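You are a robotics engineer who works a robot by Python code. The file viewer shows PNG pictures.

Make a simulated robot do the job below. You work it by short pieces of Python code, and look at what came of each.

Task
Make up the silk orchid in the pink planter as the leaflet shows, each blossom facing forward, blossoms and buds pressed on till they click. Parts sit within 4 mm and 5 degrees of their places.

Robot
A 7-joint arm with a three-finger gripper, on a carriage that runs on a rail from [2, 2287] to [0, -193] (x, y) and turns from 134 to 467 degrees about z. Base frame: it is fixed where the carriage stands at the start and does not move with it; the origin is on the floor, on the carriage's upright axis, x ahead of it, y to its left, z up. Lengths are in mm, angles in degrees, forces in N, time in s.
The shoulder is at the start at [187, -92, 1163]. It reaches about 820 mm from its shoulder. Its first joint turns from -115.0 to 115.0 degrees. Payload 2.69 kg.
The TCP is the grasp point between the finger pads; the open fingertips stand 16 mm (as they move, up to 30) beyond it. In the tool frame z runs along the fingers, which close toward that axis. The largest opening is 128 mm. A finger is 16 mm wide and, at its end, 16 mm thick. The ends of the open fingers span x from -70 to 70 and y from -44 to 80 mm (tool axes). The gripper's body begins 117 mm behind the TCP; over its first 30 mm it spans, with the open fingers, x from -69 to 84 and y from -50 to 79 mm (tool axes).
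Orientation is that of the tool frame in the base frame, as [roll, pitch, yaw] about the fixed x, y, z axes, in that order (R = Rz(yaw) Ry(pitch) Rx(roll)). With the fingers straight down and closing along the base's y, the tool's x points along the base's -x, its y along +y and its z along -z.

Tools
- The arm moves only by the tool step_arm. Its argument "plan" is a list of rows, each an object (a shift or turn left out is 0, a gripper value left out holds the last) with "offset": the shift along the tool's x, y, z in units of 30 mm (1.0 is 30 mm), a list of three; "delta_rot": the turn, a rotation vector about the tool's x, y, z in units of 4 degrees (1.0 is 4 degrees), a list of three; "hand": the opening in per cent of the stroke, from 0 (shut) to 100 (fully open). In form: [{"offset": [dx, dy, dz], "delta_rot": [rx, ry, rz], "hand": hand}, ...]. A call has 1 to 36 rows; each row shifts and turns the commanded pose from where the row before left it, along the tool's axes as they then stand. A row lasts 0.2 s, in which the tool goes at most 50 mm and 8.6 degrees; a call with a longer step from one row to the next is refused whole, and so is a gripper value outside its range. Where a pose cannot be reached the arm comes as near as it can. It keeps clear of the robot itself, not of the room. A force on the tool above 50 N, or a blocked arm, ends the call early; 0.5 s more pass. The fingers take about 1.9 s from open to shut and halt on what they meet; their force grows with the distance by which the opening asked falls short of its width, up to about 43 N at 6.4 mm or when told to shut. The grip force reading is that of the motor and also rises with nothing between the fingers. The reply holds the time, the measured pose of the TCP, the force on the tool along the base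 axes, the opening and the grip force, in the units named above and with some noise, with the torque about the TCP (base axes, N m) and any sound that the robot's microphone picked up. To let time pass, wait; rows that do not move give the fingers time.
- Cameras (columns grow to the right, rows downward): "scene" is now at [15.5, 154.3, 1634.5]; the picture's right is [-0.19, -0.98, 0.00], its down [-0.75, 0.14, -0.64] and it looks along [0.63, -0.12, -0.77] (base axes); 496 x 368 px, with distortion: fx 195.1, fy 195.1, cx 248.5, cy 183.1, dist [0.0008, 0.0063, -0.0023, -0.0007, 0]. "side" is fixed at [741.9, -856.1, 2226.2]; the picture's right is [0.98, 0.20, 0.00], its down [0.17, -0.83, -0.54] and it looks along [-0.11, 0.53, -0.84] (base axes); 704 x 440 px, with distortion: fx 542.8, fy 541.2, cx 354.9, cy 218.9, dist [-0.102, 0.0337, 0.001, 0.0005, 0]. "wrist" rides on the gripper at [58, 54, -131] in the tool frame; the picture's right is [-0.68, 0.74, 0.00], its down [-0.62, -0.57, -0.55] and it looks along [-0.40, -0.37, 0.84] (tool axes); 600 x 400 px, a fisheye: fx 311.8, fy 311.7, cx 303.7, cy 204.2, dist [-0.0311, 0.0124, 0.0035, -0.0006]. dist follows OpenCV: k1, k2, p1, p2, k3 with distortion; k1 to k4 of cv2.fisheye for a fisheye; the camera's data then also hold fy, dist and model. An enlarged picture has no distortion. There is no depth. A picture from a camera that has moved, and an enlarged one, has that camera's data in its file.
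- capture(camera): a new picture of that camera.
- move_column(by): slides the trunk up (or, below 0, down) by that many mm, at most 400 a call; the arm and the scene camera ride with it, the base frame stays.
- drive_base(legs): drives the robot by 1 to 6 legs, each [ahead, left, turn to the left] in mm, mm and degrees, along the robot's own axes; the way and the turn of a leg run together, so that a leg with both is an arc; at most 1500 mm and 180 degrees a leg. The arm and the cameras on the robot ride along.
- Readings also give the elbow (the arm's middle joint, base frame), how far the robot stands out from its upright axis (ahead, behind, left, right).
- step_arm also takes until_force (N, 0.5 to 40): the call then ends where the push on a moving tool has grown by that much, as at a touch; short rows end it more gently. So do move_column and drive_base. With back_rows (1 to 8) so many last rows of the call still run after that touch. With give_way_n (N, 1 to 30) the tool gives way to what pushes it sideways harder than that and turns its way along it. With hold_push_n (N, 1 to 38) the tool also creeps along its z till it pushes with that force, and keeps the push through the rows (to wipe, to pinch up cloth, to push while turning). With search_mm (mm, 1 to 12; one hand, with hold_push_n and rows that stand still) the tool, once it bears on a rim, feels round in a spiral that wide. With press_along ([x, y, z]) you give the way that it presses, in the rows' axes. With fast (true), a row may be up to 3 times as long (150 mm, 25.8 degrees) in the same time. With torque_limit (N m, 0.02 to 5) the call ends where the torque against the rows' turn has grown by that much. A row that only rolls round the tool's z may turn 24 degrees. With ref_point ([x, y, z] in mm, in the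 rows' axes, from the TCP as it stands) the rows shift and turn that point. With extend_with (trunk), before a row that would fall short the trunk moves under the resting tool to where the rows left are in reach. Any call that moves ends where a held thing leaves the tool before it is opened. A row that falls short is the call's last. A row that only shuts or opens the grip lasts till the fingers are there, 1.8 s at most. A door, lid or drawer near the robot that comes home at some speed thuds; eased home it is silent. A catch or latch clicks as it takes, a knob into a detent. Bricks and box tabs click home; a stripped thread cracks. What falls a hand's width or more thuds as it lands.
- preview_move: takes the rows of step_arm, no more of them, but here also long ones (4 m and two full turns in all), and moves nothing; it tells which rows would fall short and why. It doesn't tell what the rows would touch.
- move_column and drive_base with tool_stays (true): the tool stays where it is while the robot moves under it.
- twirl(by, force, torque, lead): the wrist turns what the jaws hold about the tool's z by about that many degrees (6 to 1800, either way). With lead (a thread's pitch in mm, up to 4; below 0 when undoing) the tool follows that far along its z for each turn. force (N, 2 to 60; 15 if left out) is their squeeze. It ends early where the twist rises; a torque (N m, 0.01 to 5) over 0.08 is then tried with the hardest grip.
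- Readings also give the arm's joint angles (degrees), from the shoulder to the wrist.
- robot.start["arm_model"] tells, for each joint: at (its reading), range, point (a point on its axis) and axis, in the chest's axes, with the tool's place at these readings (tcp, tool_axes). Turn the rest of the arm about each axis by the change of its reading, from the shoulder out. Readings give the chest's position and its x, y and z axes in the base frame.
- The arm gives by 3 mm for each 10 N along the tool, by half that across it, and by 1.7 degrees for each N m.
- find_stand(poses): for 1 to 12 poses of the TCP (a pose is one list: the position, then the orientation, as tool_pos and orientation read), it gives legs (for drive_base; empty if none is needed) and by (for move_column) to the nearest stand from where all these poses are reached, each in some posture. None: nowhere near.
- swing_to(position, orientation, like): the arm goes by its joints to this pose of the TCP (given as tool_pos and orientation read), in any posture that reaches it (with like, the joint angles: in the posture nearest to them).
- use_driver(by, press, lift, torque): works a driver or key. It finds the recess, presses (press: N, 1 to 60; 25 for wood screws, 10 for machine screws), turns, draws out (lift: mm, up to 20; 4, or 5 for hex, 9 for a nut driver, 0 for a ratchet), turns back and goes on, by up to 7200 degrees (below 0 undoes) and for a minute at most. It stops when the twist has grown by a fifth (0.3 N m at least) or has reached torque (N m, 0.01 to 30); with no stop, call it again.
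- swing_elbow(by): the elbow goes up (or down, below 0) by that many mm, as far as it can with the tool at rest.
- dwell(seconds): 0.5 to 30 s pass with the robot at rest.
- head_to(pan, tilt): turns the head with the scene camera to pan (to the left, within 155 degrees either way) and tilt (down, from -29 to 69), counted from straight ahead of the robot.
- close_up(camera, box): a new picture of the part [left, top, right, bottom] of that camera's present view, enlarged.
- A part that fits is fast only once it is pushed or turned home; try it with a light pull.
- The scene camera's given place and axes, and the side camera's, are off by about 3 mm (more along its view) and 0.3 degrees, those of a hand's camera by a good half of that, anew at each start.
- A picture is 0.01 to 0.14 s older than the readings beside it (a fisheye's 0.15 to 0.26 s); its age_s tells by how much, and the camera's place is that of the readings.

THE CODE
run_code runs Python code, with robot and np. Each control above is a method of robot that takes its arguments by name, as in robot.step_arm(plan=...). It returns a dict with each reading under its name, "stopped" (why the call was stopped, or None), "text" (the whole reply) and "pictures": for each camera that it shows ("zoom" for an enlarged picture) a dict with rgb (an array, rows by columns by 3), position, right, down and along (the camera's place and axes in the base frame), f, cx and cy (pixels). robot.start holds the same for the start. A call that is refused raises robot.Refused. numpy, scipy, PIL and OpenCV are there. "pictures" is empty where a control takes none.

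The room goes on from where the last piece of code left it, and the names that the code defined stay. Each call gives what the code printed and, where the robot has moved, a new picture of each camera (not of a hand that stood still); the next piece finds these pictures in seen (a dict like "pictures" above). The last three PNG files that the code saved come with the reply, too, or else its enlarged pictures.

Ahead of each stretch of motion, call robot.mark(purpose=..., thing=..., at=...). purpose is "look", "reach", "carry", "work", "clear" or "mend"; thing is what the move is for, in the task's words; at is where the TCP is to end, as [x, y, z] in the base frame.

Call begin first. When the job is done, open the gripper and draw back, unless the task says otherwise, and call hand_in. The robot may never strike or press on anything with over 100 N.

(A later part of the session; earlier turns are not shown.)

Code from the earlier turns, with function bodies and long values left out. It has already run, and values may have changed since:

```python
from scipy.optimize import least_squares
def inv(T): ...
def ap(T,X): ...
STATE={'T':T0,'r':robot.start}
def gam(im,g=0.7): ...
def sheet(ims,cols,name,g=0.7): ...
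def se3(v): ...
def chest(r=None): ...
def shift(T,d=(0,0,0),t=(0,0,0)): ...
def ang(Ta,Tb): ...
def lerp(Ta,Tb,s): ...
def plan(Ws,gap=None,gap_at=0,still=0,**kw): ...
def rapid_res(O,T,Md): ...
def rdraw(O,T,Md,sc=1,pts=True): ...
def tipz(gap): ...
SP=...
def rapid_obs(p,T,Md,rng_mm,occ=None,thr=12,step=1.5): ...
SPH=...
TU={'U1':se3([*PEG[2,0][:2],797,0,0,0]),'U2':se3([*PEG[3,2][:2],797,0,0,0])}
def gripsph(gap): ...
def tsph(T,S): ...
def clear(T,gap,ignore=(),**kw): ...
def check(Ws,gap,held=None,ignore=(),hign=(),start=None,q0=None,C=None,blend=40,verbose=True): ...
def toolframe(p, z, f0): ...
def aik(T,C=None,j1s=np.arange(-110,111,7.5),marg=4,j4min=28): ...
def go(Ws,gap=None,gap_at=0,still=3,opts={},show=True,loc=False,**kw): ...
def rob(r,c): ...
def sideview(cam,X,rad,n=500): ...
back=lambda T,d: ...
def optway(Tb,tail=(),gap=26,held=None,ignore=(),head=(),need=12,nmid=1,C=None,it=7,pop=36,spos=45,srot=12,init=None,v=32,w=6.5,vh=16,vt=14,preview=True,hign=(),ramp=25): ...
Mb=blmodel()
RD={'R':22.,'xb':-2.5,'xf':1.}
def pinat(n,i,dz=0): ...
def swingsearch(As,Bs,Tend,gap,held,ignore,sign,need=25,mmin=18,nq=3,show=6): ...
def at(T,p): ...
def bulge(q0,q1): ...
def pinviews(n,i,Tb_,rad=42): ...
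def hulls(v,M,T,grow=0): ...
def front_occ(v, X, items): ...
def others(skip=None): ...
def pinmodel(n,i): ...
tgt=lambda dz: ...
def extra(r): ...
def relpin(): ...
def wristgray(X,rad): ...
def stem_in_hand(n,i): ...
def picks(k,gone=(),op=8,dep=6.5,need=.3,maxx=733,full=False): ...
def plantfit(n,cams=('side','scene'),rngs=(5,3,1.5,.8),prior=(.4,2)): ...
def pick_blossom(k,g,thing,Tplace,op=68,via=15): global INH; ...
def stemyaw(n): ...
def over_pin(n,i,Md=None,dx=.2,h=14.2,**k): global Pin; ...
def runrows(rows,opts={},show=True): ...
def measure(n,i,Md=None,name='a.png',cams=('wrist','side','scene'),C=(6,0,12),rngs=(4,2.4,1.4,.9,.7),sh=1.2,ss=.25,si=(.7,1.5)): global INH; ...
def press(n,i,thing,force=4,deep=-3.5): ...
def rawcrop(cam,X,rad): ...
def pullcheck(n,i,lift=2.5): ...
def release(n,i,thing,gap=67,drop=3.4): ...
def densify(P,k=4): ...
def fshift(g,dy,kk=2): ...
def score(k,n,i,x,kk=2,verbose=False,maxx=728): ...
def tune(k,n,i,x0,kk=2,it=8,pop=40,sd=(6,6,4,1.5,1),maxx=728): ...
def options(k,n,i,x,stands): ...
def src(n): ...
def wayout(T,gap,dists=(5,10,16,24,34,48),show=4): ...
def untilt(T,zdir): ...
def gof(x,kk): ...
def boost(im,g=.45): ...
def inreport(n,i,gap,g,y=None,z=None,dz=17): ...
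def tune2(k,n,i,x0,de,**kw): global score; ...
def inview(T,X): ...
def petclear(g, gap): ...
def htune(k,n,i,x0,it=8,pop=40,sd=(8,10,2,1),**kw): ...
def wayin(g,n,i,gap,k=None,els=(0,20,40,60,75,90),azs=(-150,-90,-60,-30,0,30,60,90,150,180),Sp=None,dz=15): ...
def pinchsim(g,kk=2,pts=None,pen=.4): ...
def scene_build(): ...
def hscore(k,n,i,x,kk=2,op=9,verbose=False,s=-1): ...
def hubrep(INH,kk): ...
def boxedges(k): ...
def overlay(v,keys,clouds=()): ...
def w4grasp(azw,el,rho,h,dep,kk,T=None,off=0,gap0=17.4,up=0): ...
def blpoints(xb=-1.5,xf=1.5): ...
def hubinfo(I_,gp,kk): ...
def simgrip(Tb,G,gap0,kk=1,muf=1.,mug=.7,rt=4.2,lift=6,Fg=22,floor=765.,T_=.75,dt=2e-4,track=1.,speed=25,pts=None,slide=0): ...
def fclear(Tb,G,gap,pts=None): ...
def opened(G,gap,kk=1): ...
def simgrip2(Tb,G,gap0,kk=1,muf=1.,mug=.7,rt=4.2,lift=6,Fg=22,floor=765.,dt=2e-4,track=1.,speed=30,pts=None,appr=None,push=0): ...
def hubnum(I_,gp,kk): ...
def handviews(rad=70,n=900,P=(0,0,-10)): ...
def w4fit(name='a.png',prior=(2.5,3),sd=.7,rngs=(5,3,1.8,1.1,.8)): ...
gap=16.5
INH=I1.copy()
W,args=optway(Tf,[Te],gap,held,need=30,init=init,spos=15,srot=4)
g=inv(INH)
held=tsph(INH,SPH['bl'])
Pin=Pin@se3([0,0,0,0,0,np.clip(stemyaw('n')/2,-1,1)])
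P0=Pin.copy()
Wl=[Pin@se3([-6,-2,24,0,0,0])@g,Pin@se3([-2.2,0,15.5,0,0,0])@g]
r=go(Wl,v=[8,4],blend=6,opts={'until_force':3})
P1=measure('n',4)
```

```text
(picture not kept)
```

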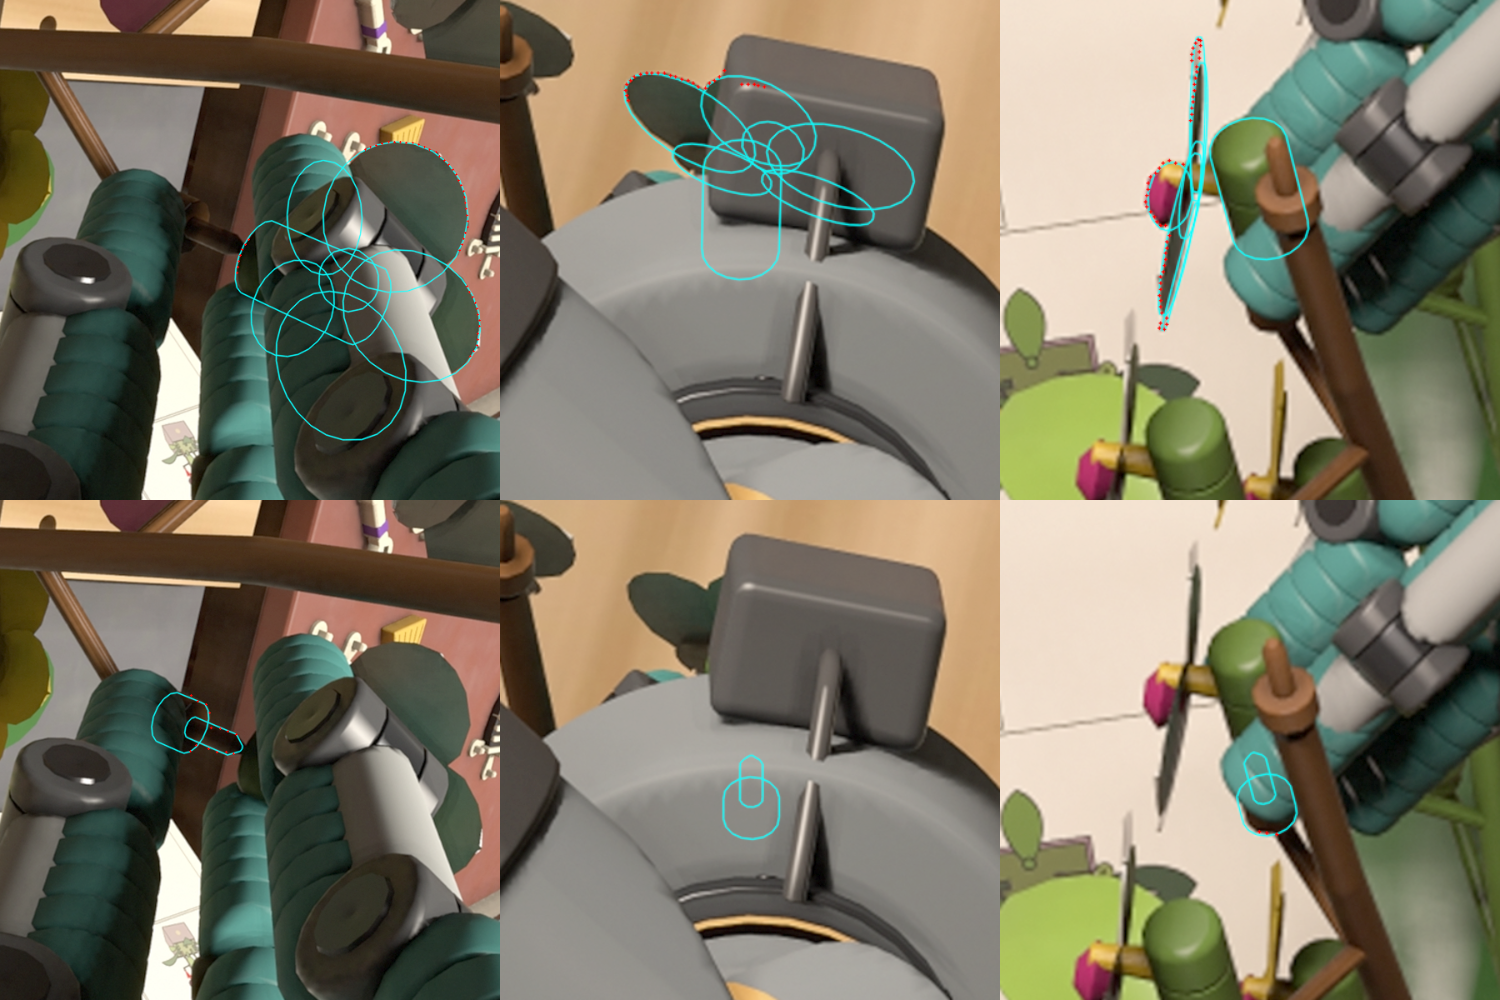

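```python
Pin=shift(pinat('n',4),[.25,-.08,.2])@se3([0,0,0,0,0,np.clip(stemyaw('n')/2,-1,1)]);P0=Pin.copy()
r=go([tgt(15.2),tgt(14.2)],v=4,blend=2,opts={'until_force':3})
P1=measure('n',4);print((P1[:3,3]-P0[:3,3]).round(2));hubrep(INH,1)
print(inv(P0)@STATE['T']@INH)
```

```text
t 580.4 pos [581.0, 19.1, 1098.5] F [-0.19, 0.04, -0.02] M [0.02, -0.01, 0.03] gap 16.5 gf 24.6 q [-38, 52, 52, 76, 14, 101, -126] 
   pose [ 578.75   21.03 1098.52] err [0.01 0.01 0.01] [-0.01 -0.01  0.01]
   hand [-0.53 -0.27  0.76 -0.14 -0.24 -0.12] in hand [-0.33 -0.05  0.17  0.13 -0.08  0.65]
n foot-hole [ -0.1   -1.   -36.22] rot err [-1.49 -0.81  1.05]
   pin alone [ 0.36 -0.02  0.19] [14, 0, 2]
   hub - pin [ 0.55 -0.25 14.15] rot [ 0.1 -0.4  1.3]
[ 0.1  -0.02 -0.05]
   (depth, height on hub, axis distance) per finger [(np.float64(11.2), np.float64(7.1), np.float64(13.8)), (np.float64(7.3), np.float64(0.6), np.float64(13.9))] e 36.9 az 19.7
[[ 1.   -0.01 -0.01  0.55]
 [ 0.01  1.   -0.   -0.36]
 [ 0.01  0.    1.   14.1 ]
 [ 0.    0.    0.    1.  ]]
at 580 s; pictures: scene, wrist, side, z.png, a.png
```

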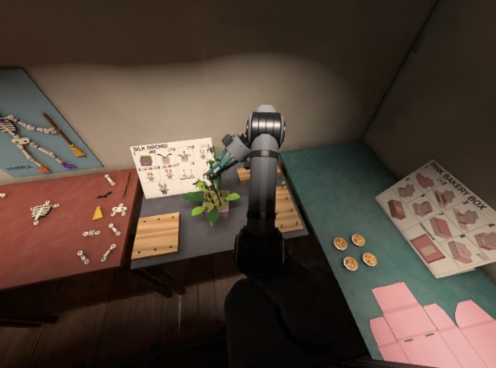

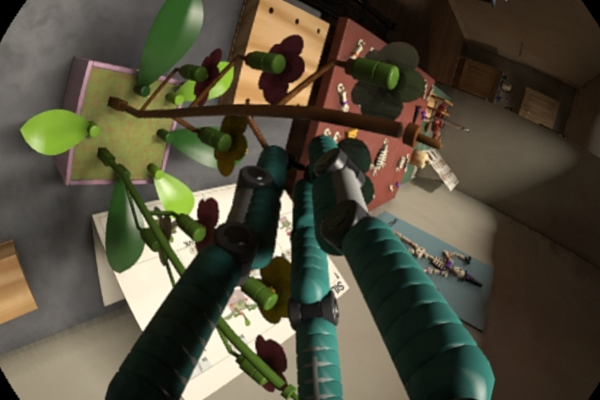

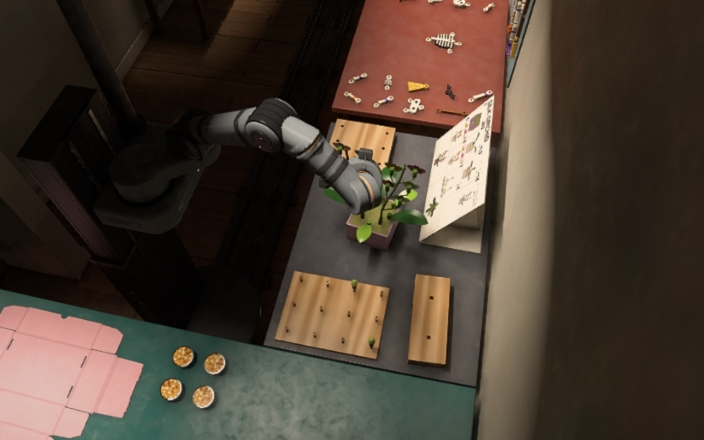

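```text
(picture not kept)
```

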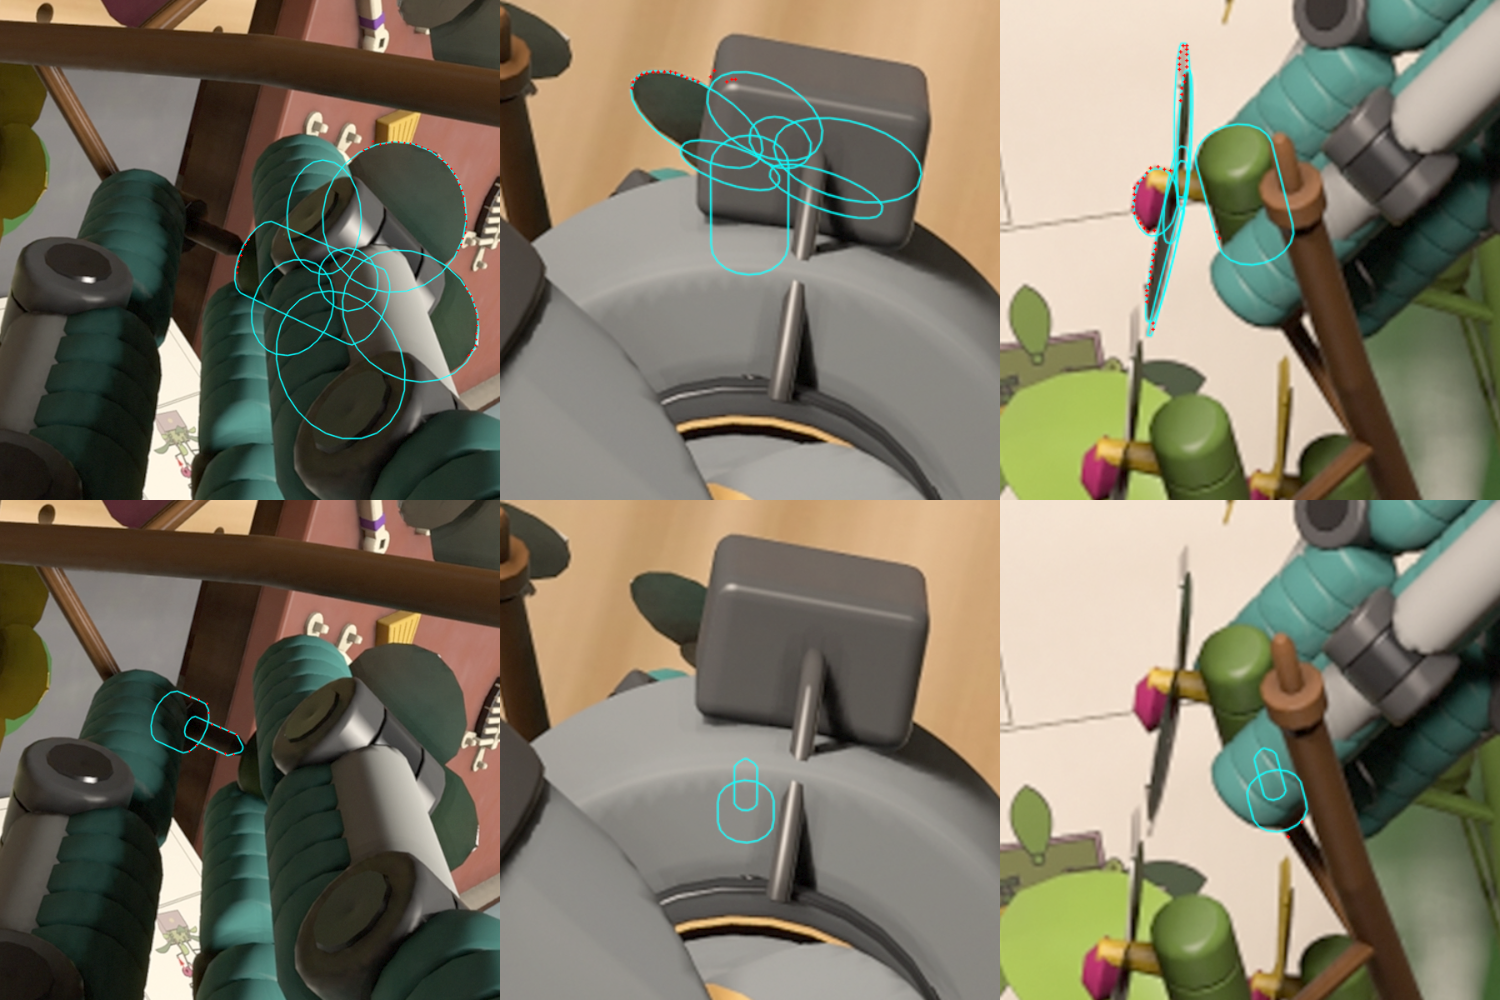

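```python
P1=measure('n',4,name=None)
Pin=lerp(P1,P0,.5)@se3([0,0,0,0,0,0]);Pin[:3,:3]=P0[:3,:3]
rel=inv(Pin)@STATE['T']@INH;print(rel[:3,3].round(2))
if np.hypot(*rel[:2,3])<.9:
    Pin=Pin@se3([.15,0,0,0,0,0])
    if press('n',4,'white blossom'): pullcheck('n',4)
```

```text
hand [ 0.12 -0.08  0.02 -0.05 -0.07  0.01] in hand [-0.15  0.03  0.    0.24  0.64 -0.31]
n foot-hole [ -0.14  -0.92 -36.26] rot err [-1.47 -0.8   1.02]
   pin alone [ 0.32 -0.05  0.12] [13, 0, 3]
   hub - pin [ 0.26 -0.17 14.2 ] rot [0.3 0.2 1. ]
[ 0.21 -0.22 14.12]
t 583.9 pos [580.9, 18.1, 1083.9] F [0.5, -0.4, 0.3] M [0.02, -0.05, 0.03] gap 16.5 gf 24.9 q [-38, 53, 53, 77, 16, 98, -127] {'heard': 'snap'}
STOPPED stopped in row 15: the force on the tool changed by as much as was ask
   hub - pin [-0.03  0.05 -0.22] rot [0.  0.1 0. ]
   heard ['snap']
t 585.7 pos [581.5, 18.9, 1087.0] F [1.0, -0.6, 1.2] M [0.0, -0.05, 0.01] gap 16.5 gf 24.2 q [-38, 53, 53, 77, 15, 98, -126] 
STOPPED stopped in row 6: the force on the tool changed by as much as was aske
   pull ["stopped in row 6: the force on the tool changed by as much as was asked; the commanded pose now lies on the row's line, as far along as the tool got"]
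at 586 s; pictures: scene, wrist, side, z.png, a.png
```

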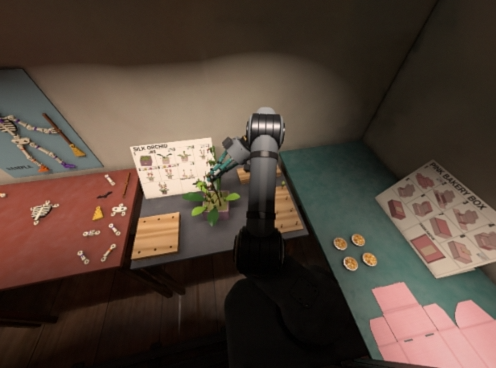

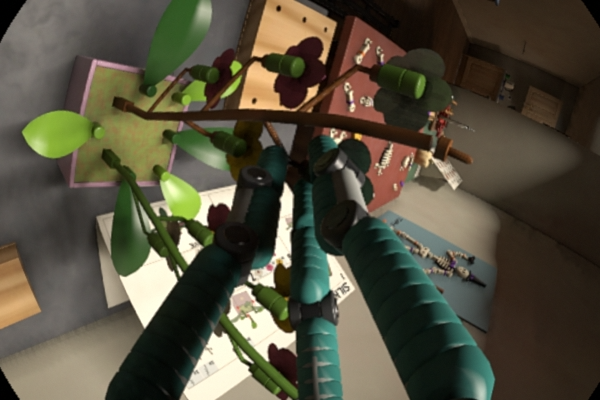

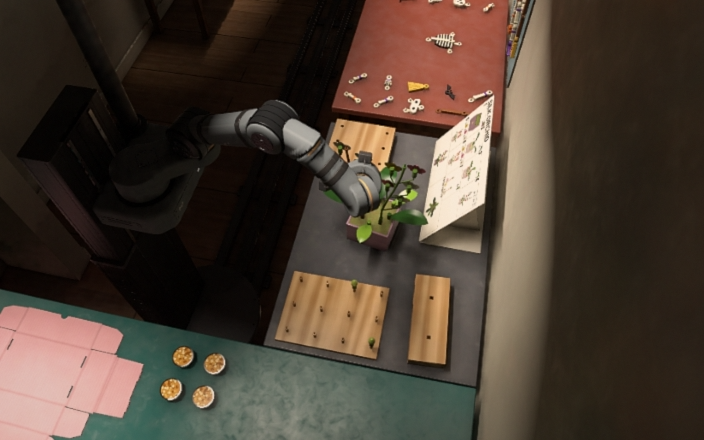

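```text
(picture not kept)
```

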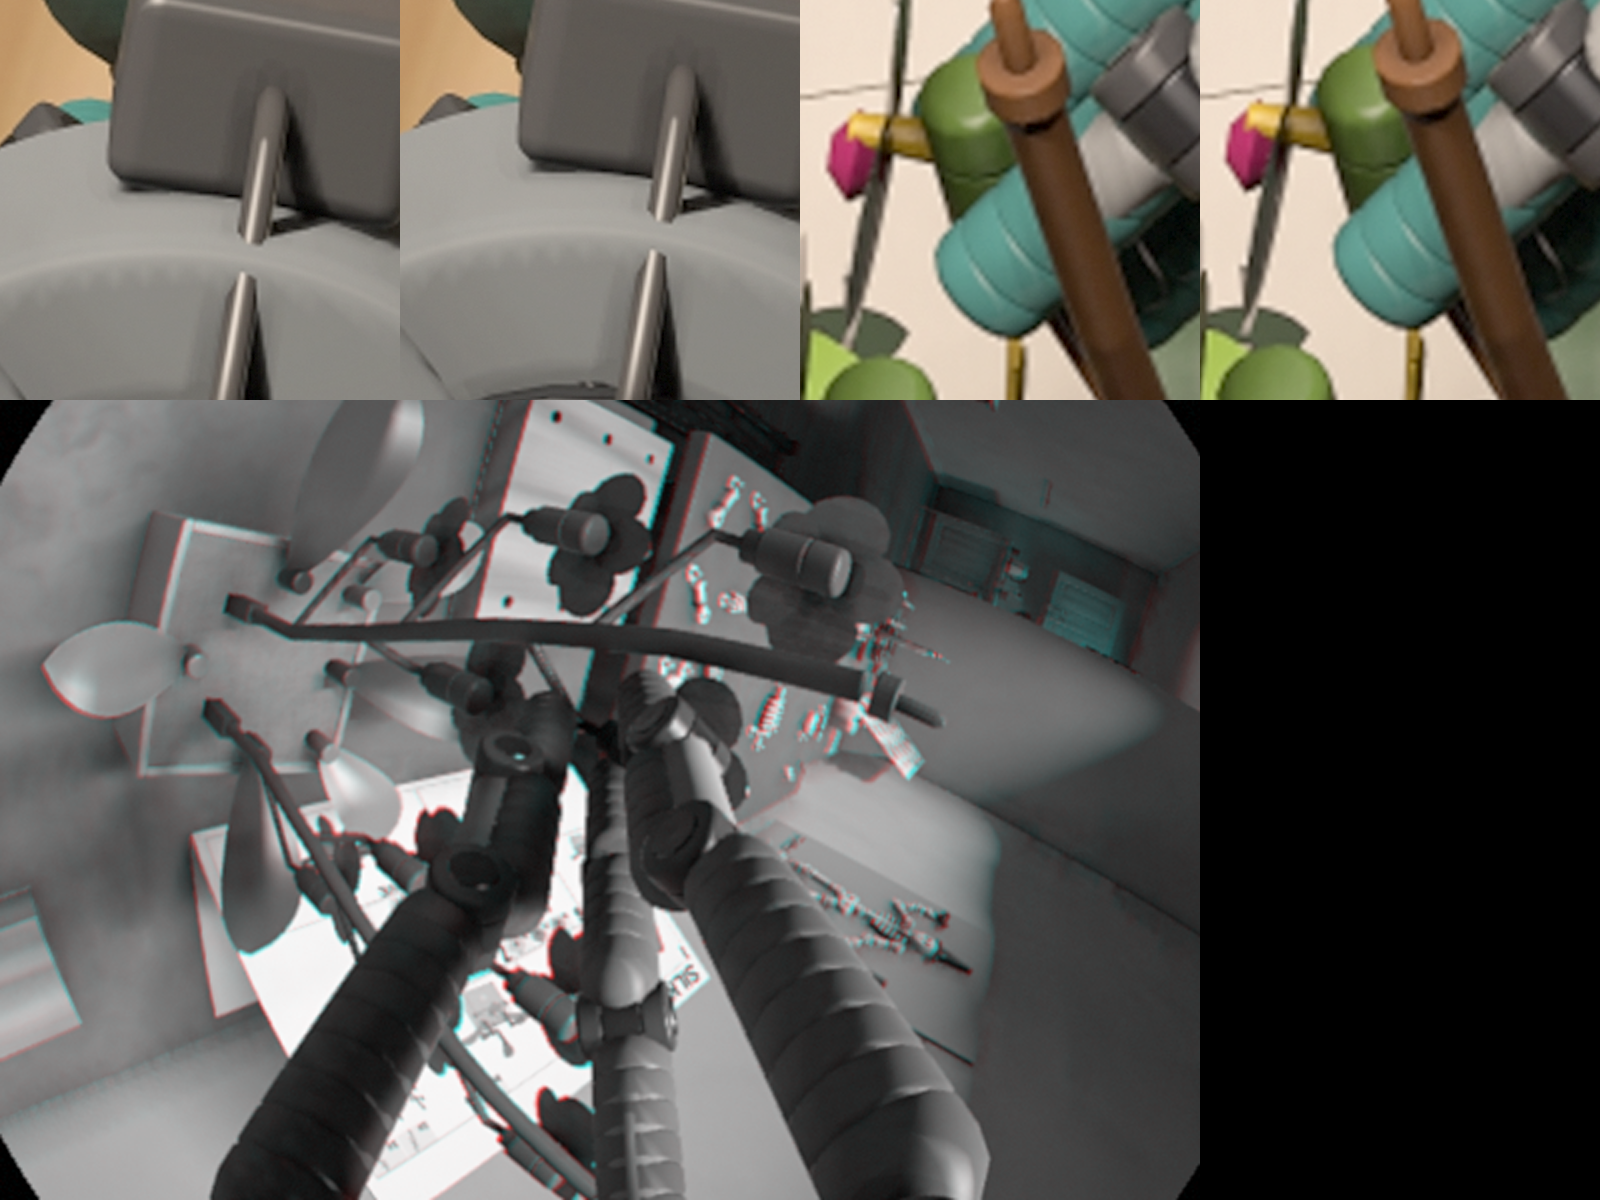

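```python
release('n',4,'white blossom',23.5,drop=3)
gap=STATE['r']['finger_gap'];print(gap)
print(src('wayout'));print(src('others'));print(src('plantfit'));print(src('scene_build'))
```

```text
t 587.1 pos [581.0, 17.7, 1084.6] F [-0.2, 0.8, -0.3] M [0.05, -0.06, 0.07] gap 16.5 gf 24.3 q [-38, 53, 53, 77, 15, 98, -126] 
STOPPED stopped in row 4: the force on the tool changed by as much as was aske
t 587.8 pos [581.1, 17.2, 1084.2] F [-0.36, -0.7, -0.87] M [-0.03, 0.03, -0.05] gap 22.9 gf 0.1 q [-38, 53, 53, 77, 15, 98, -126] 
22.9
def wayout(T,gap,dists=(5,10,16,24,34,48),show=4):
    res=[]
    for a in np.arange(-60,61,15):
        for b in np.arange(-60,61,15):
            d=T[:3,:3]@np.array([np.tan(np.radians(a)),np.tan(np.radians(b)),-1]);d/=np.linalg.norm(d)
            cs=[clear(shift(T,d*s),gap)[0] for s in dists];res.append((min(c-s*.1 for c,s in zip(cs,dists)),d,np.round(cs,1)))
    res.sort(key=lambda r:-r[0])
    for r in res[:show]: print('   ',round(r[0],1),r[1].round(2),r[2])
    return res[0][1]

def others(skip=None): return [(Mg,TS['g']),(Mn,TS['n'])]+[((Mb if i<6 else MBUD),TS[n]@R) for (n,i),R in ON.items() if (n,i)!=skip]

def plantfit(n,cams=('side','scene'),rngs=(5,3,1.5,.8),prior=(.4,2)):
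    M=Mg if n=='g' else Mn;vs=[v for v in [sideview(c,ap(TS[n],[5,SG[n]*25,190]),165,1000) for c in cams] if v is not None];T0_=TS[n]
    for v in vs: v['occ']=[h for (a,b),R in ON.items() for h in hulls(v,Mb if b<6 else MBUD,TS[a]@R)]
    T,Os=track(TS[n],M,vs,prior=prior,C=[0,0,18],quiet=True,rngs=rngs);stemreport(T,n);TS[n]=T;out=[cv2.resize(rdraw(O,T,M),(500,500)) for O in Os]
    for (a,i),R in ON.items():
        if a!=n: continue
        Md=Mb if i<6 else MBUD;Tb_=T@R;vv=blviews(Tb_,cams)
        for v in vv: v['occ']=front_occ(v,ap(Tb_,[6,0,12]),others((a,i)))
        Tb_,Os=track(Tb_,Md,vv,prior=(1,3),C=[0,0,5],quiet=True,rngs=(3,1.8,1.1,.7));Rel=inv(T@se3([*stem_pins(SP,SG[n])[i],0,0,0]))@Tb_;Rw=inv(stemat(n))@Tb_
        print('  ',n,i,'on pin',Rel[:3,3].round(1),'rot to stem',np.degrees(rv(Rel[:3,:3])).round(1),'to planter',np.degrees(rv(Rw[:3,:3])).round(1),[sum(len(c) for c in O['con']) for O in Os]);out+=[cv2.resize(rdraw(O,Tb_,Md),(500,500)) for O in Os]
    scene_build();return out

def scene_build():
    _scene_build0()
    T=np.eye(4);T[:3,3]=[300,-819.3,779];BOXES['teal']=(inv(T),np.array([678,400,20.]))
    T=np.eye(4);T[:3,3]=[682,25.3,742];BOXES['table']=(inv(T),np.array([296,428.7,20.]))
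at 588 s; pictures: scene, wrist, side, z.png
```

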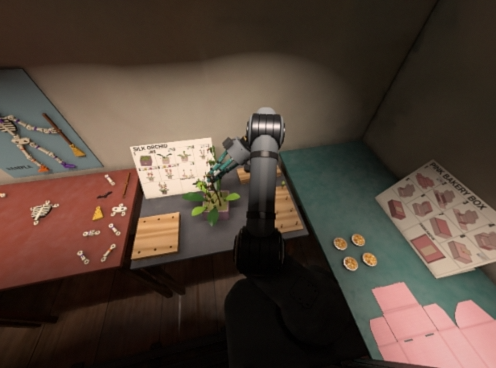

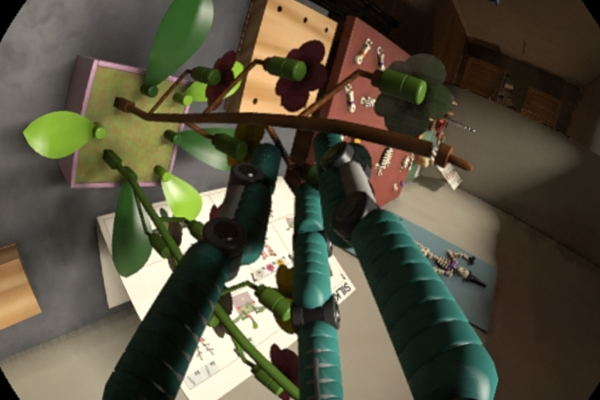

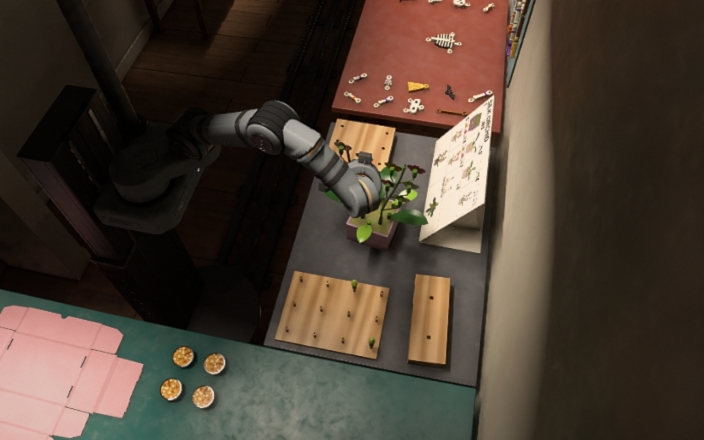

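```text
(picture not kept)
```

```python
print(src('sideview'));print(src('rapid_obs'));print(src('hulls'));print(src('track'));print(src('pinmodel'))
print(type(Mb), Mb.keys() if isinstance(Mb,dict) else '')
print(SPH['bud'])
ims=[]
for k in('U1','U2'):
    for c in('side','scene'):
        v=sideview(c,ap(TU[k],[0,0,15]),32,500)
        ims.append(gam(v['rgb']) if v is not None else np.zeros((500,500,3),np.uint8))
sheet(ims,2,'a.png')
```

```text
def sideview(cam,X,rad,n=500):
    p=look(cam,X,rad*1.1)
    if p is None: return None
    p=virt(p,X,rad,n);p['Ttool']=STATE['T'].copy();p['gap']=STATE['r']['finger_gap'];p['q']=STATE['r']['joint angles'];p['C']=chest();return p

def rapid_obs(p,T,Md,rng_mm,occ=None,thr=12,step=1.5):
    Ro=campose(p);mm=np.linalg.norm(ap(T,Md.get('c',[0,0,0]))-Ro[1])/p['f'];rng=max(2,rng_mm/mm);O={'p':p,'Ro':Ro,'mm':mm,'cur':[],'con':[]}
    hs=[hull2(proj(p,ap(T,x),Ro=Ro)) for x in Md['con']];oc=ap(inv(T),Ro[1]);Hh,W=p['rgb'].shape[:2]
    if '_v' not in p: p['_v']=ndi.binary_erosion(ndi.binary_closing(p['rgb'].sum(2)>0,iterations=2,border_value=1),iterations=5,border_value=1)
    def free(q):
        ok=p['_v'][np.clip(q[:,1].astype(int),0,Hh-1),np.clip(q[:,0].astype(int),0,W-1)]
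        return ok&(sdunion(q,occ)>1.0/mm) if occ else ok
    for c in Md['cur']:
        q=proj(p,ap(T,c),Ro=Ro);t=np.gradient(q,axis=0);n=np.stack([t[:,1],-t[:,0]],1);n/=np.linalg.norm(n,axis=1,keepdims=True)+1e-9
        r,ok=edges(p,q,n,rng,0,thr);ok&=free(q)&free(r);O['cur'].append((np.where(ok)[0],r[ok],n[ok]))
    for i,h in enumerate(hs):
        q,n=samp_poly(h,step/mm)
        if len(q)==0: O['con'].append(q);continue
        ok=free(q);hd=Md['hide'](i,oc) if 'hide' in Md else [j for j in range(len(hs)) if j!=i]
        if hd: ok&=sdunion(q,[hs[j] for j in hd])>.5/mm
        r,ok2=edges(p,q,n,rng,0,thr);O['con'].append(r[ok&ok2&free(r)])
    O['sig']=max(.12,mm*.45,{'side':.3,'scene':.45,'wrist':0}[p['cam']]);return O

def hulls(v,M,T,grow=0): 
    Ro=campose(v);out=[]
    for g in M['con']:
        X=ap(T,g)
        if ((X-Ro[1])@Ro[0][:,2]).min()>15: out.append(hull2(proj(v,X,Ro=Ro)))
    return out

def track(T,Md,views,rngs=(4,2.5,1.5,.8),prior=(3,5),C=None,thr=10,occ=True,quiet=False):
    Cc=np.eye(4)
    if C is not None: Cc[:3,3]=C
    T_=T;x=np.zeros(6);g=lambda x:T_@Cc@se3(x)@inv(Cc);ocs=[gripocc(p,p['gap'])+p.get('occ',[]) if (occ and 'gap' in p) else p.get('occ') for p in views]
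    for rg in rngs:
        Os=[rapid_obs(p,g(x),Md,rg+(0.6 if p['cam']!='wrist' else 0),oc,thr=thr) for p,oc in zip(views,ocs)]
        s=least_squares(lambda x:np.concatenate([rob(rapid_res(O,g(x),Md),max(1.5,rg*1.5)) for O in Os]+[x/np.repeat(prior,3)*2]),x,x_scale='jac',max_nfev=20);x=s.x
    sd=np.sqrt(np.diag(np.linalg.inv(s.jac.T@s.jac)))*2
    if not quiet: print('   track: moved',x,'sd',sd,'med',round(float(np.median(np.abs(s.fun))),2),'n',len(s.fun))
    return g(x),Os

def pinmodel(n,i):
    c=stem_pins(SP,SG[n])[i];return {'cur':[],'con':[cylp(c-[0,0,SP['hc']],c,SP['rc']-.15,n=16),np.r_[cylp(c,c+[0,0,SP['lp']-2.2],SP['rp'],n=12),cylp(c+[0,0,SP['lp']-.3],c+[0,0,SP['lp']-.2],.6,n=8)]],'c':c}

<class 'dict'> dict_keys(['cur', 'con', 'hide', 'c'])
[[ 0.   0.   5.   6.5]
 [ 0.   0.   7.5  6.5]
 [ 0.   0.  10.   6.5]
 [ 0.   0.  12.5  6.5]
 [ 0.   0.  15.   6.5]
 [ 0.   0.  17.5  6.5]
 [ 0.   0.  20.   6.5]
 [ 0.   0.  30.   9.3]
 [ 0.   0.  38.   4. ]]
at 588 s; pictures: a.png
```

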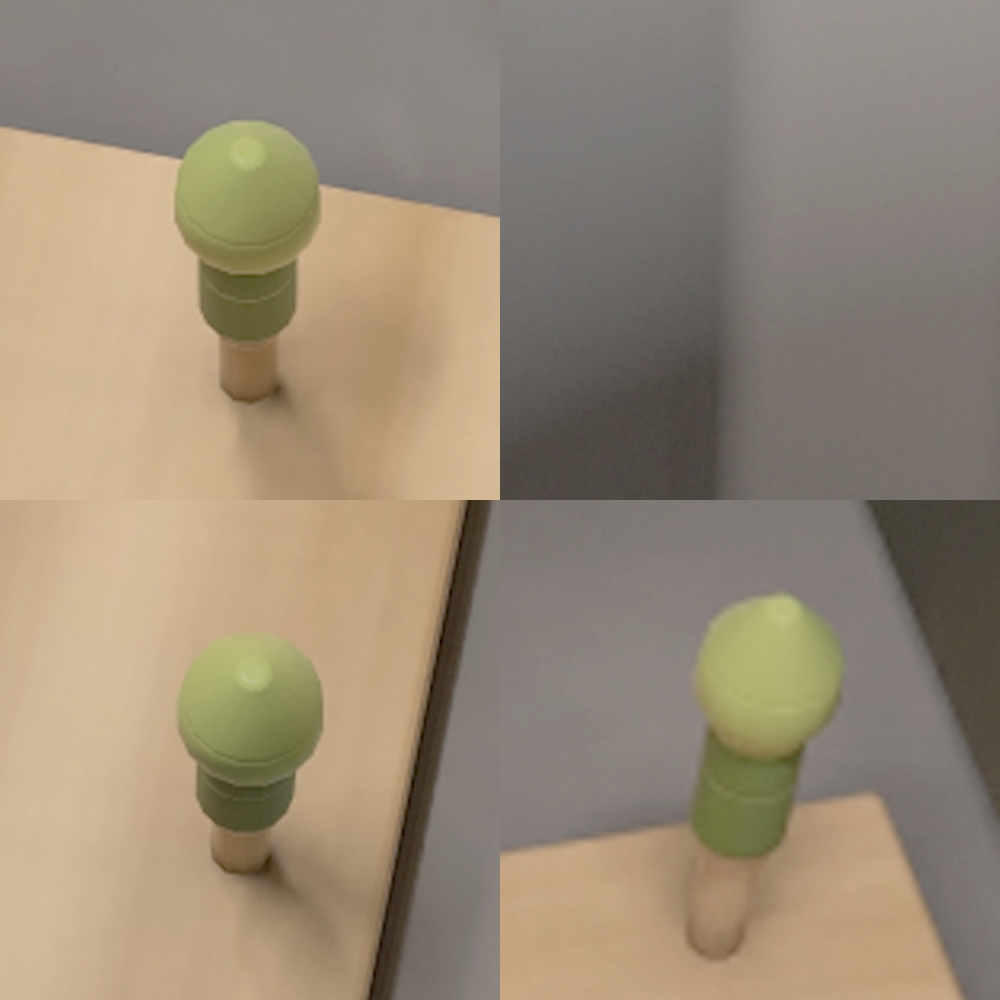

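```python
print(RD,SP);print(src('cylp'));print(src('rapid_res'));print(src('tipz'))
print([ (np.hypot(c[:,0],c[:,1]).max().round(2),c[:,2].min().round(2),c[:,2].max().round(2)) for c in Mb['con']])
def lathe(prof,n=24):
    a=np.arange(n)*2*np.pi/n
    return np.concatenate([np.c_[r_*np.cos(a),r_*np.sin(a),np.full(n,z_)] for z_,r_ in prof])
def budmodel(b):
    rh,z0,r0,z1,r1,z2,r2,z3,r3=b
    return {'cur':[],'con':[lathe([(0,rh-.3),(.4,rh),(22,rh)]),lathe([(z0,r0),(z1,r1),(z2,r2),(z3,r3)])],'c':np.array([0,0,20.])}
B0=np.array([6.1,22,6,27.5,9,32,8.3,42,2.2])
UV=[(k,sideview(c,ap(TU[k],[0,0,20]),30,500)) for k,c in(('U1','side'),('U2','side'),('U2','scene'))]
xb=np.r_[B0,np.zeros(10)]
def gU(x,k): j=9+5*(k=='U2');return TU[k]@se3([*x[j:j+3],*x[j+3:j+5],0])
for rg in (3,2,1.2,.8):
    Os=[(k,rapid_obs(v,gU(xb,k),budmodel(xb[:9]),rg,None,thr=6,step=.8)) for k,v in UV]
    s=least_squares(lambda x:np.concatenate([rob(rapid_res(O,gU(x,k),budmodel(x[:9])),2) for k,O in Os]+[(x[:9]-B0)/2,x[9:]/np.tile([1,1,.7,2,2],2)*2]),xb,max_nfev=25);xb=s.x
print(xb.round(2))
sheet([rdraw(O,gU(xb,k),budmodel(xb[:9])) for k,O in Os],3,'a.png')
```

```text
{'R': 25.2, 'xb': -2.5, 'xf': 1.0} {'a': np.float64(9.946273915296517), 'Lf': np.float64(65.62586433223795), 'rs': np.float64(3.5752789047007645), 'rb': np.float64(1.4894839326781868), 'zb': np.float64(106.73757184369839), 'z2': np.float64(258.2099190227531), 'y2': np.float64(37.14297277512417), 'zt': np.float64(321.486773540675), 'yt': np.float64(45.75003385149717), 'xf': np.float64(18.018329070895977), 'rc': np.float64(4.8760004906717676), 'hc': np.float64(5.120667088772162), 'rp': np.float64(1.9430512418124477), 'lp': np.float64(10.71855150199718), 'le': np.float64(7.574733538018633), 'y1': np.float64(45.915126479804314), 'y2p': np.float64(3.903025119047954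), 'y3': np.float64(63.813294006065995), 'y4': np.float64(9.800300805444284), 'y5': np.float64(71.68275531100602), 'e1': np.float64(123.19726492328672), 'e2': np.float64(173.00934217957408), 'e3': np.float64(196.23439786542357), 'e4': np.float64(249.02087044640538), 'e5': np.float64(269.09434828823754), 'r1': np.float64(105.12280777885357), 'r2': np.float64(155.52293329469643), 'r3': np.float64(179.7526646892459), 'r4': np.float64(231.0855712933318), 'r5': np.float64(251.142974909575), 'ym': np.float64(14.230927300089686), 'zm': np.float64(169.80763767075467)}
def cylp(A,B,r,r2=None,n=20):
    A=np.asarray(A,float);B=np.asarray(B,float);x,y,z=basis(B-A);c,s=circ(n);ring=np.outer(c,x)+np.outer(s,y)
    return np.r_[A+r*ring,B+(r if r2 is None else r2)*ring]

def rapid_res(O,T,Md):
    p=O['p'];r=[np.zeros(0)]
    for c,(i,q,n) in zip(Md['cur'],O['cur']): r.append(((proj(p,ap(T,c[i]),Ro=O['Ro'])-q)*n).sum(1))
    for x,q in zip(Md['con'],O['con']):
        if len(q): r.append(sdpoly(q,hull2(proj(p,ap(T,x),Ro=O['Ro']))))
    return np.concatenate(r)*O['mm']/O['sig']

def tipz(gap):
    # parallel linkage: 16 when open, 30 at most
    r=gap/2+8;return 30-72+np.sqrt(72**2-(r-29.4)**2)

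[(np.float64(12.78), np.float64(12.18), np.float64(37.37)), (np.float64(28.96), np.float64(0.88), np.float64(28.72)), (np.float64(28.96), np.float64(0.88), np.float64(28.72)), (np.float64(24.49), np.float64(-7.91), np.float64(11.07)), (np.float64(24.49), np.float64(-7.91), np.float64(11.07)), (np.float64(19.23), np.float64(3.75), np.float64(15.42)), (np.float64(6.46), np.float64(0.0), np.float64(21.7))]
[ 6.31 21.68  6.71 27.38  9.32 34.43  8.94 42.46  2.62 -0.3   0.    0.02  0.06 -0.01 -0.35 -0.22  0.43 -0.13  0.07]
at 588 s; pictures: a.png
```

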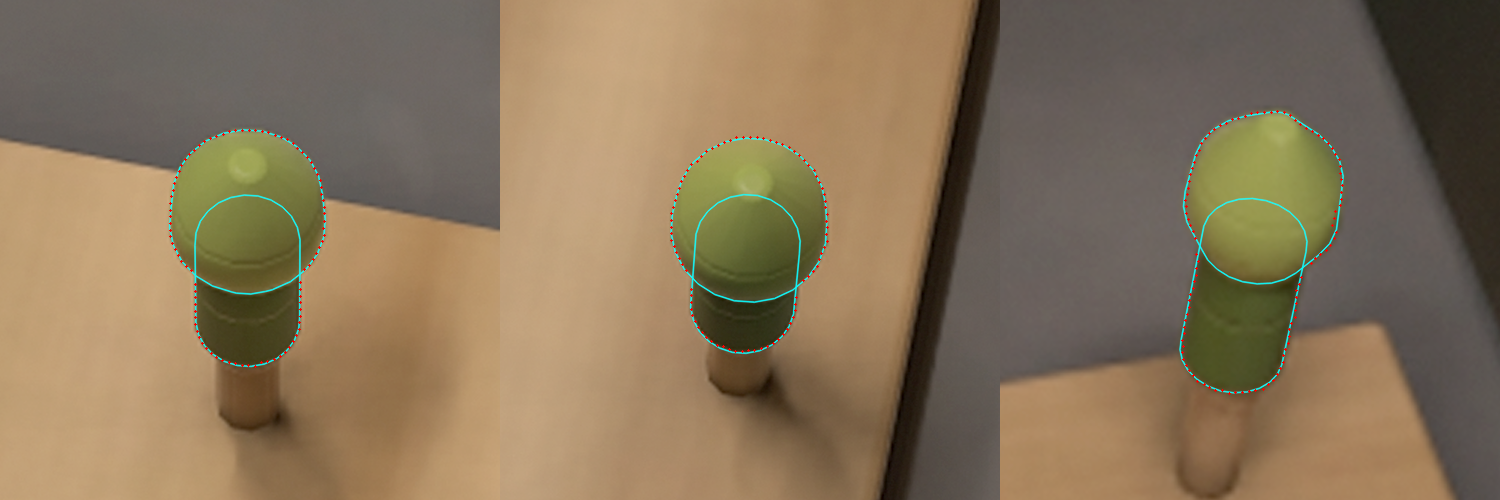

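```python
MBUD=budmodel(xb[:9])
for k in('U1','U2'): TU[k]=gU(xb,k)
SPH['bud']=np.array([[0,0,z_,6.5] for z_ in np.arange(5,21,2.5)]+[[0,0,28,9.4],[0,0,32,9.3],[0,0,39,4.]])
scene_build()
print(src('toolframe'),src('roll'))
def budgrasp(Tb_,yaw,tip=16,gap_=18.6):
    z=Tb_[:3,2];u=np.array([np.cos(np.radians(yaw)),np.sin(np.radians(yaw)),0]);u=u-z*(u@z);u/=np.linalg.norm(u)
    return toolframe(ap(Tb_,[0,0,tip+tipz(gap_)]),-z,u)
q0=np.array(STATE['r']['joint angles']);Cn=chest();print(q0,Cn[:3,3])
for yaw in range(-180,180,30):
    G=budgrasp(TU['U1'],yaw);Pn=budgrasp(pinat('n',6),yaw)
    S=aik(G);best=min(S,key=lambda r:np.abs(r[1]-q0).max()) if S else None
    S2=aik(Pn);b2=min(S2,key=lambda r:np.abs(r[1]-best[1]).max()) if S2 and S else None
    print(yaw,'turn',round(ang(G,STATE['T'])),'cam',(ap(G,[58,54,-131])-G[:3,3]).round(),None if best is None else best[1].round(),None if b2 is None else b2[1].round(),'%.1f %s'%clear(G,34,('U1',))[:2])
dout=wayout(STATE['T'],gap)
```

```text
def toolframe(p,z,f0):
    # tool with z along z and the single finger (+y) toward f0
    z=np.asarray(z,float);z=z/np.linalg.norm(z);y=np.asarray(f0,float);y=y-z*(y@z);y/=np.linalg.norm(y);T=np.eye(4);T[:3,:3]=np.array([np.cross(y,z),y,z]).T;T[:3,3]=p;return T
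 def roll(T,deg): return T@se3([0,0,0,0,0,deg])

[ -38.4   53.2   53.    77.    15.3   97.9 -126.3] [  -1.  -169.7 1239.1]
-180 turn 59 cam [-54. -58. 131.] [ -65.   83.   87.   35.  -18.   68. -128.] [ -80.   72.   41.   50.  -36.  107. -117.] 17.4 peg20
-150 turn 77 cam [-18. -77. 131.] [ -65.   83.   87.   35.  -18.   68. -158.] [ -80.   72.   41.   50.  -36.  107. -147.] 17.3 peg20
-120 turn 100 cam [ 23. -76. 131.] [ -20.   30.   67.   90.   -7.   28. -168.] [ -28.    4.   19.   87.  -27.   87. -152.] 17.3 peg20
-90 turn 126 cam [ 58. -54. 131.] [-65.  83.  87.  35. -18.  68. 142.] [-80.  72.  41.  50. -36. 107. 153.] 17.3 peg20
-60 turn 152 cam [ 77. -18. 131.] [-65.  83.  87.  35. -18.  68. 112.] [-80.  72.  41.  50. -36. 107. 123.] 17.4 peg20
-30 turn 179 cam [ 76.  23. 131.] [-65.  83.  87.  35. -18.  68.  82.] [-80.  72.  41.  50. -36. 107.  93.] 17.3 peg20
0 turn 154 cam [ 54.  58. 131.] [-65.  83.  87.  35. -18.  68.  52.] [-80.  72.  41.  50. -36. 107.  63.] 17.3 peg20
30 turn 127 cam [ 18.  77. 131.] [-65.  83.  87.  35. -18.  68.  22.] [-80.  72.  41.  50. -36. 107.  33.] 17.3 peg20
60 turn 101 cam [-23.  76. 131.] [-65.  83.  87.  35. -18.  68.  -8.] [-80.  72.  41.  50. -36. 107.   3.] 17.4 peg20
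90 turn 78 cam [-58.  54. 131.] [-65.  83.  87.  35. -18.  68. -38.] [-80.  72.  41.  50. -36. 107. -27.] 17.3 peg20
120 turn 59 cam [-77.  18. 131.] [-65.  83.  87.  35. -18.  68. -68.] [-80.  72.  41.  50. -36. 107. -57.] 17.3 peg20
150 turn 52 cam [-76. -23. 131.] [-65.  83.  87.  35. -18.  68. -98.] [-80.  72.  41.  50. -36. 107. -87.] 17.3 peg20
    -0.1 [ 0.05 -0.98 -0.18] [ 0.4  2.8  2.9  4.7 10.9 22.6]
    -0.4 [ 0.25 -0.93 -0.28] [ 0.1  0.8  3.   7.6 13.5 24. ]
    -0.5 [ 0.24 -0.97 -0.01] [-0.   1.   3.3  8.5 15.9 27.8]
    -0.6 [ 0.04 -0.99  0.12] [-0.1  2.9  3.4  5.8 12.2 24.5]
at 588 s; pictures: none, as the robot has not moved
```

```python
ims=plantfit('n',cams=('side','scene','wrist'));sheet(ims[:3]+ims[-3:],3,'a.png')
T=STATE['T'].copy()
print('now',clear(T,gap))
for d in ([.05,-.98,-.18],[.04,-.99,.12],[.15,-.93,.3],list(-T[:3,2]),[.16,-.45,.88],[.2,-.97,0]):
    d=np.array(d)/np.linalg.norm(d);print(d.round(2),['%.1f %s %d'%clear(shift(T,d*s),gap) for s in (2,5,10,16,24,34,48)])
```

```text
n foot-hole [ -0.38  -0.52 -36.21] rot err [-1.77 -0.25  1.58]
   n 1 on pin [ 1.1 -0.1  2.5] rot to stem [ 0.8 -1.9 -1.5] to planter [ 0.2 -0.2  0.1] [0, 57, 91]
   n 2 on pin [-0.7  0.1  2.1] rot to stem [-0.2 -1.6 -1.3] to planter [-0.8  0.1  0.3] [0, 38, 52]
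   n 3 on pin [ 1.3 -0.6  1.5] rot to stem [ 0.1 -1.7 -1.1] to planter [-0.5 -0.   0.5] [0, 72, 110]
   n 5 on pin [ 1.3 -0.6  0.8] rot to stem [ 0.4 -1.3 -1.2] to planter [-0.2  0.4  0.4] [85, 75, 114]
   n 4 on pin [-0.6 -1.4  1.3] rot to stem [-2.3  1.2  0.2] to planter [-2.9  2.8  1.8] [9, 37, 17]
now (np.float64(-2.156406810788286), 'n4', np.int64(72))
[ 0.05 -0.98 -0.18] ['-0.4 n4 72', '0.9 n4 70', '1.7 stem_n 11', '0.6 stem_n 19', '3.4 stem_n 12', '10.8 stem_n 12', '22.9 stem_n 13']
[ 0.04 -0.99  0.12] ['-0.4 n4 72', '0.5 n4 70', '1.5 n4 70', '1.2 stem_n 19', '4.5 stem_n 12', '12.0 stem_n 12', '24.8 stem_n 13']
[ 0.15 -0.94  0.3 ] ['-0.5 n4 72', '1.1 n4 70', '2.5 n4 70', '3.4 stem_n 19', '6.8 stem_n 12', '13.8 stem_n 12', '26.0 stem_n 12']
[ 0.14 -0.77  0.62] ['-0.9 n4 72', '0.5 n4 72', '2.0 n4 70', '4.1 stem_n 19', '6.1 stem_n 19', '11.4 stem_n 12', '21.0 stem_n 12']
[ 0.16 -0.45  0.88] ['-1.7 n4 72', '-1.4 n4 72', '-0.4 n4 72', '0.8 n4 72', '2.2 n4 72', '6.7 n4 71', '15.1 stem_n 19']
[ 0.2  -0.98  0.  ] ['-0.5 n4 72', '1.4 n4 70', '3.1 n4 70', '3.4 stem_n 19', '7.2 stem_n 12', '14.6 stem_n 12', '27.1 stem_n 12']
at 588 s; pictures: a.png
```

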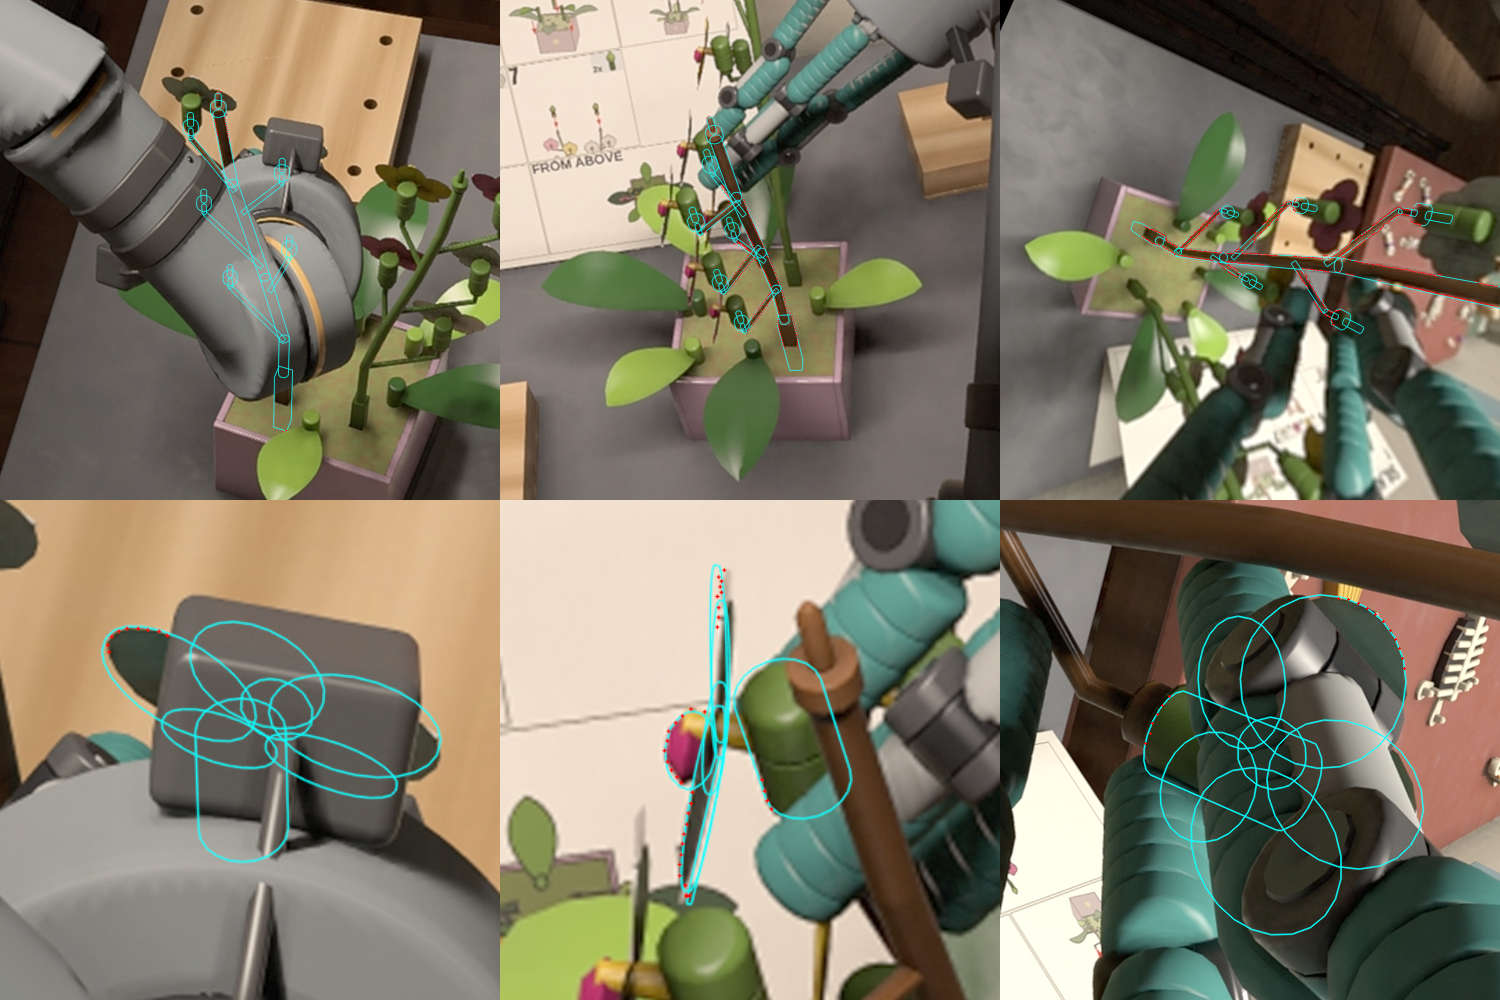

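```python
d=np.array([.26,-.94,.2]);d/=np.linalg.norm(d)
print(['%.1f %s %d'%clear(shift(T,d*s),gap) for s in (2,5,10,16,24,34,48)])
T1=shift(T,d*42)
G=budgrasp(TU['U1'],150);Th=back(G,42);Tf=back(G,75)
W,args=optway(Tf,[Th],34,None,head=[T1],need=28,vh=11,init=[at(lerp(T1,Tf,.5),[598,-130,1040])],spos=15,srot=4)
q=check(W,[gap,gap]+[34]*(len(W)-1),blend=100)
print(args,len(plan(W,**args)))
```

```text
['-0.6 n4 72', '1.6 n4 72', '3.3 n4 15', '4.8 stem_n 19', '8.8 stem_n 19', '16.2 stem_n 12', '28.5 stem_n 12']
   way 1 len 370 pen 0 ('stem_n', np.float64(24.9)) [[591.0, -99.0, 1006.0], [604.0, -193.0, 917.0]]
  leg 0 {'hand': (-2.2, 'n4', 0.0)}
  leg 1 {'hand': (29.4, 'stem_n', 1.08)}
  leg 2 {}
  leg 3 {'hand': (22.6, 'U1', 4.0)}
  ik err 0.2 q [-48.  64.  68.  71. -12.  48. -90.]
{'v': [11, 32, 32, 14], 'w': 6.5, 'blend': [12, 100, 12]} 18
at 588 s; pictures: scene, wrist, side, z.png
```

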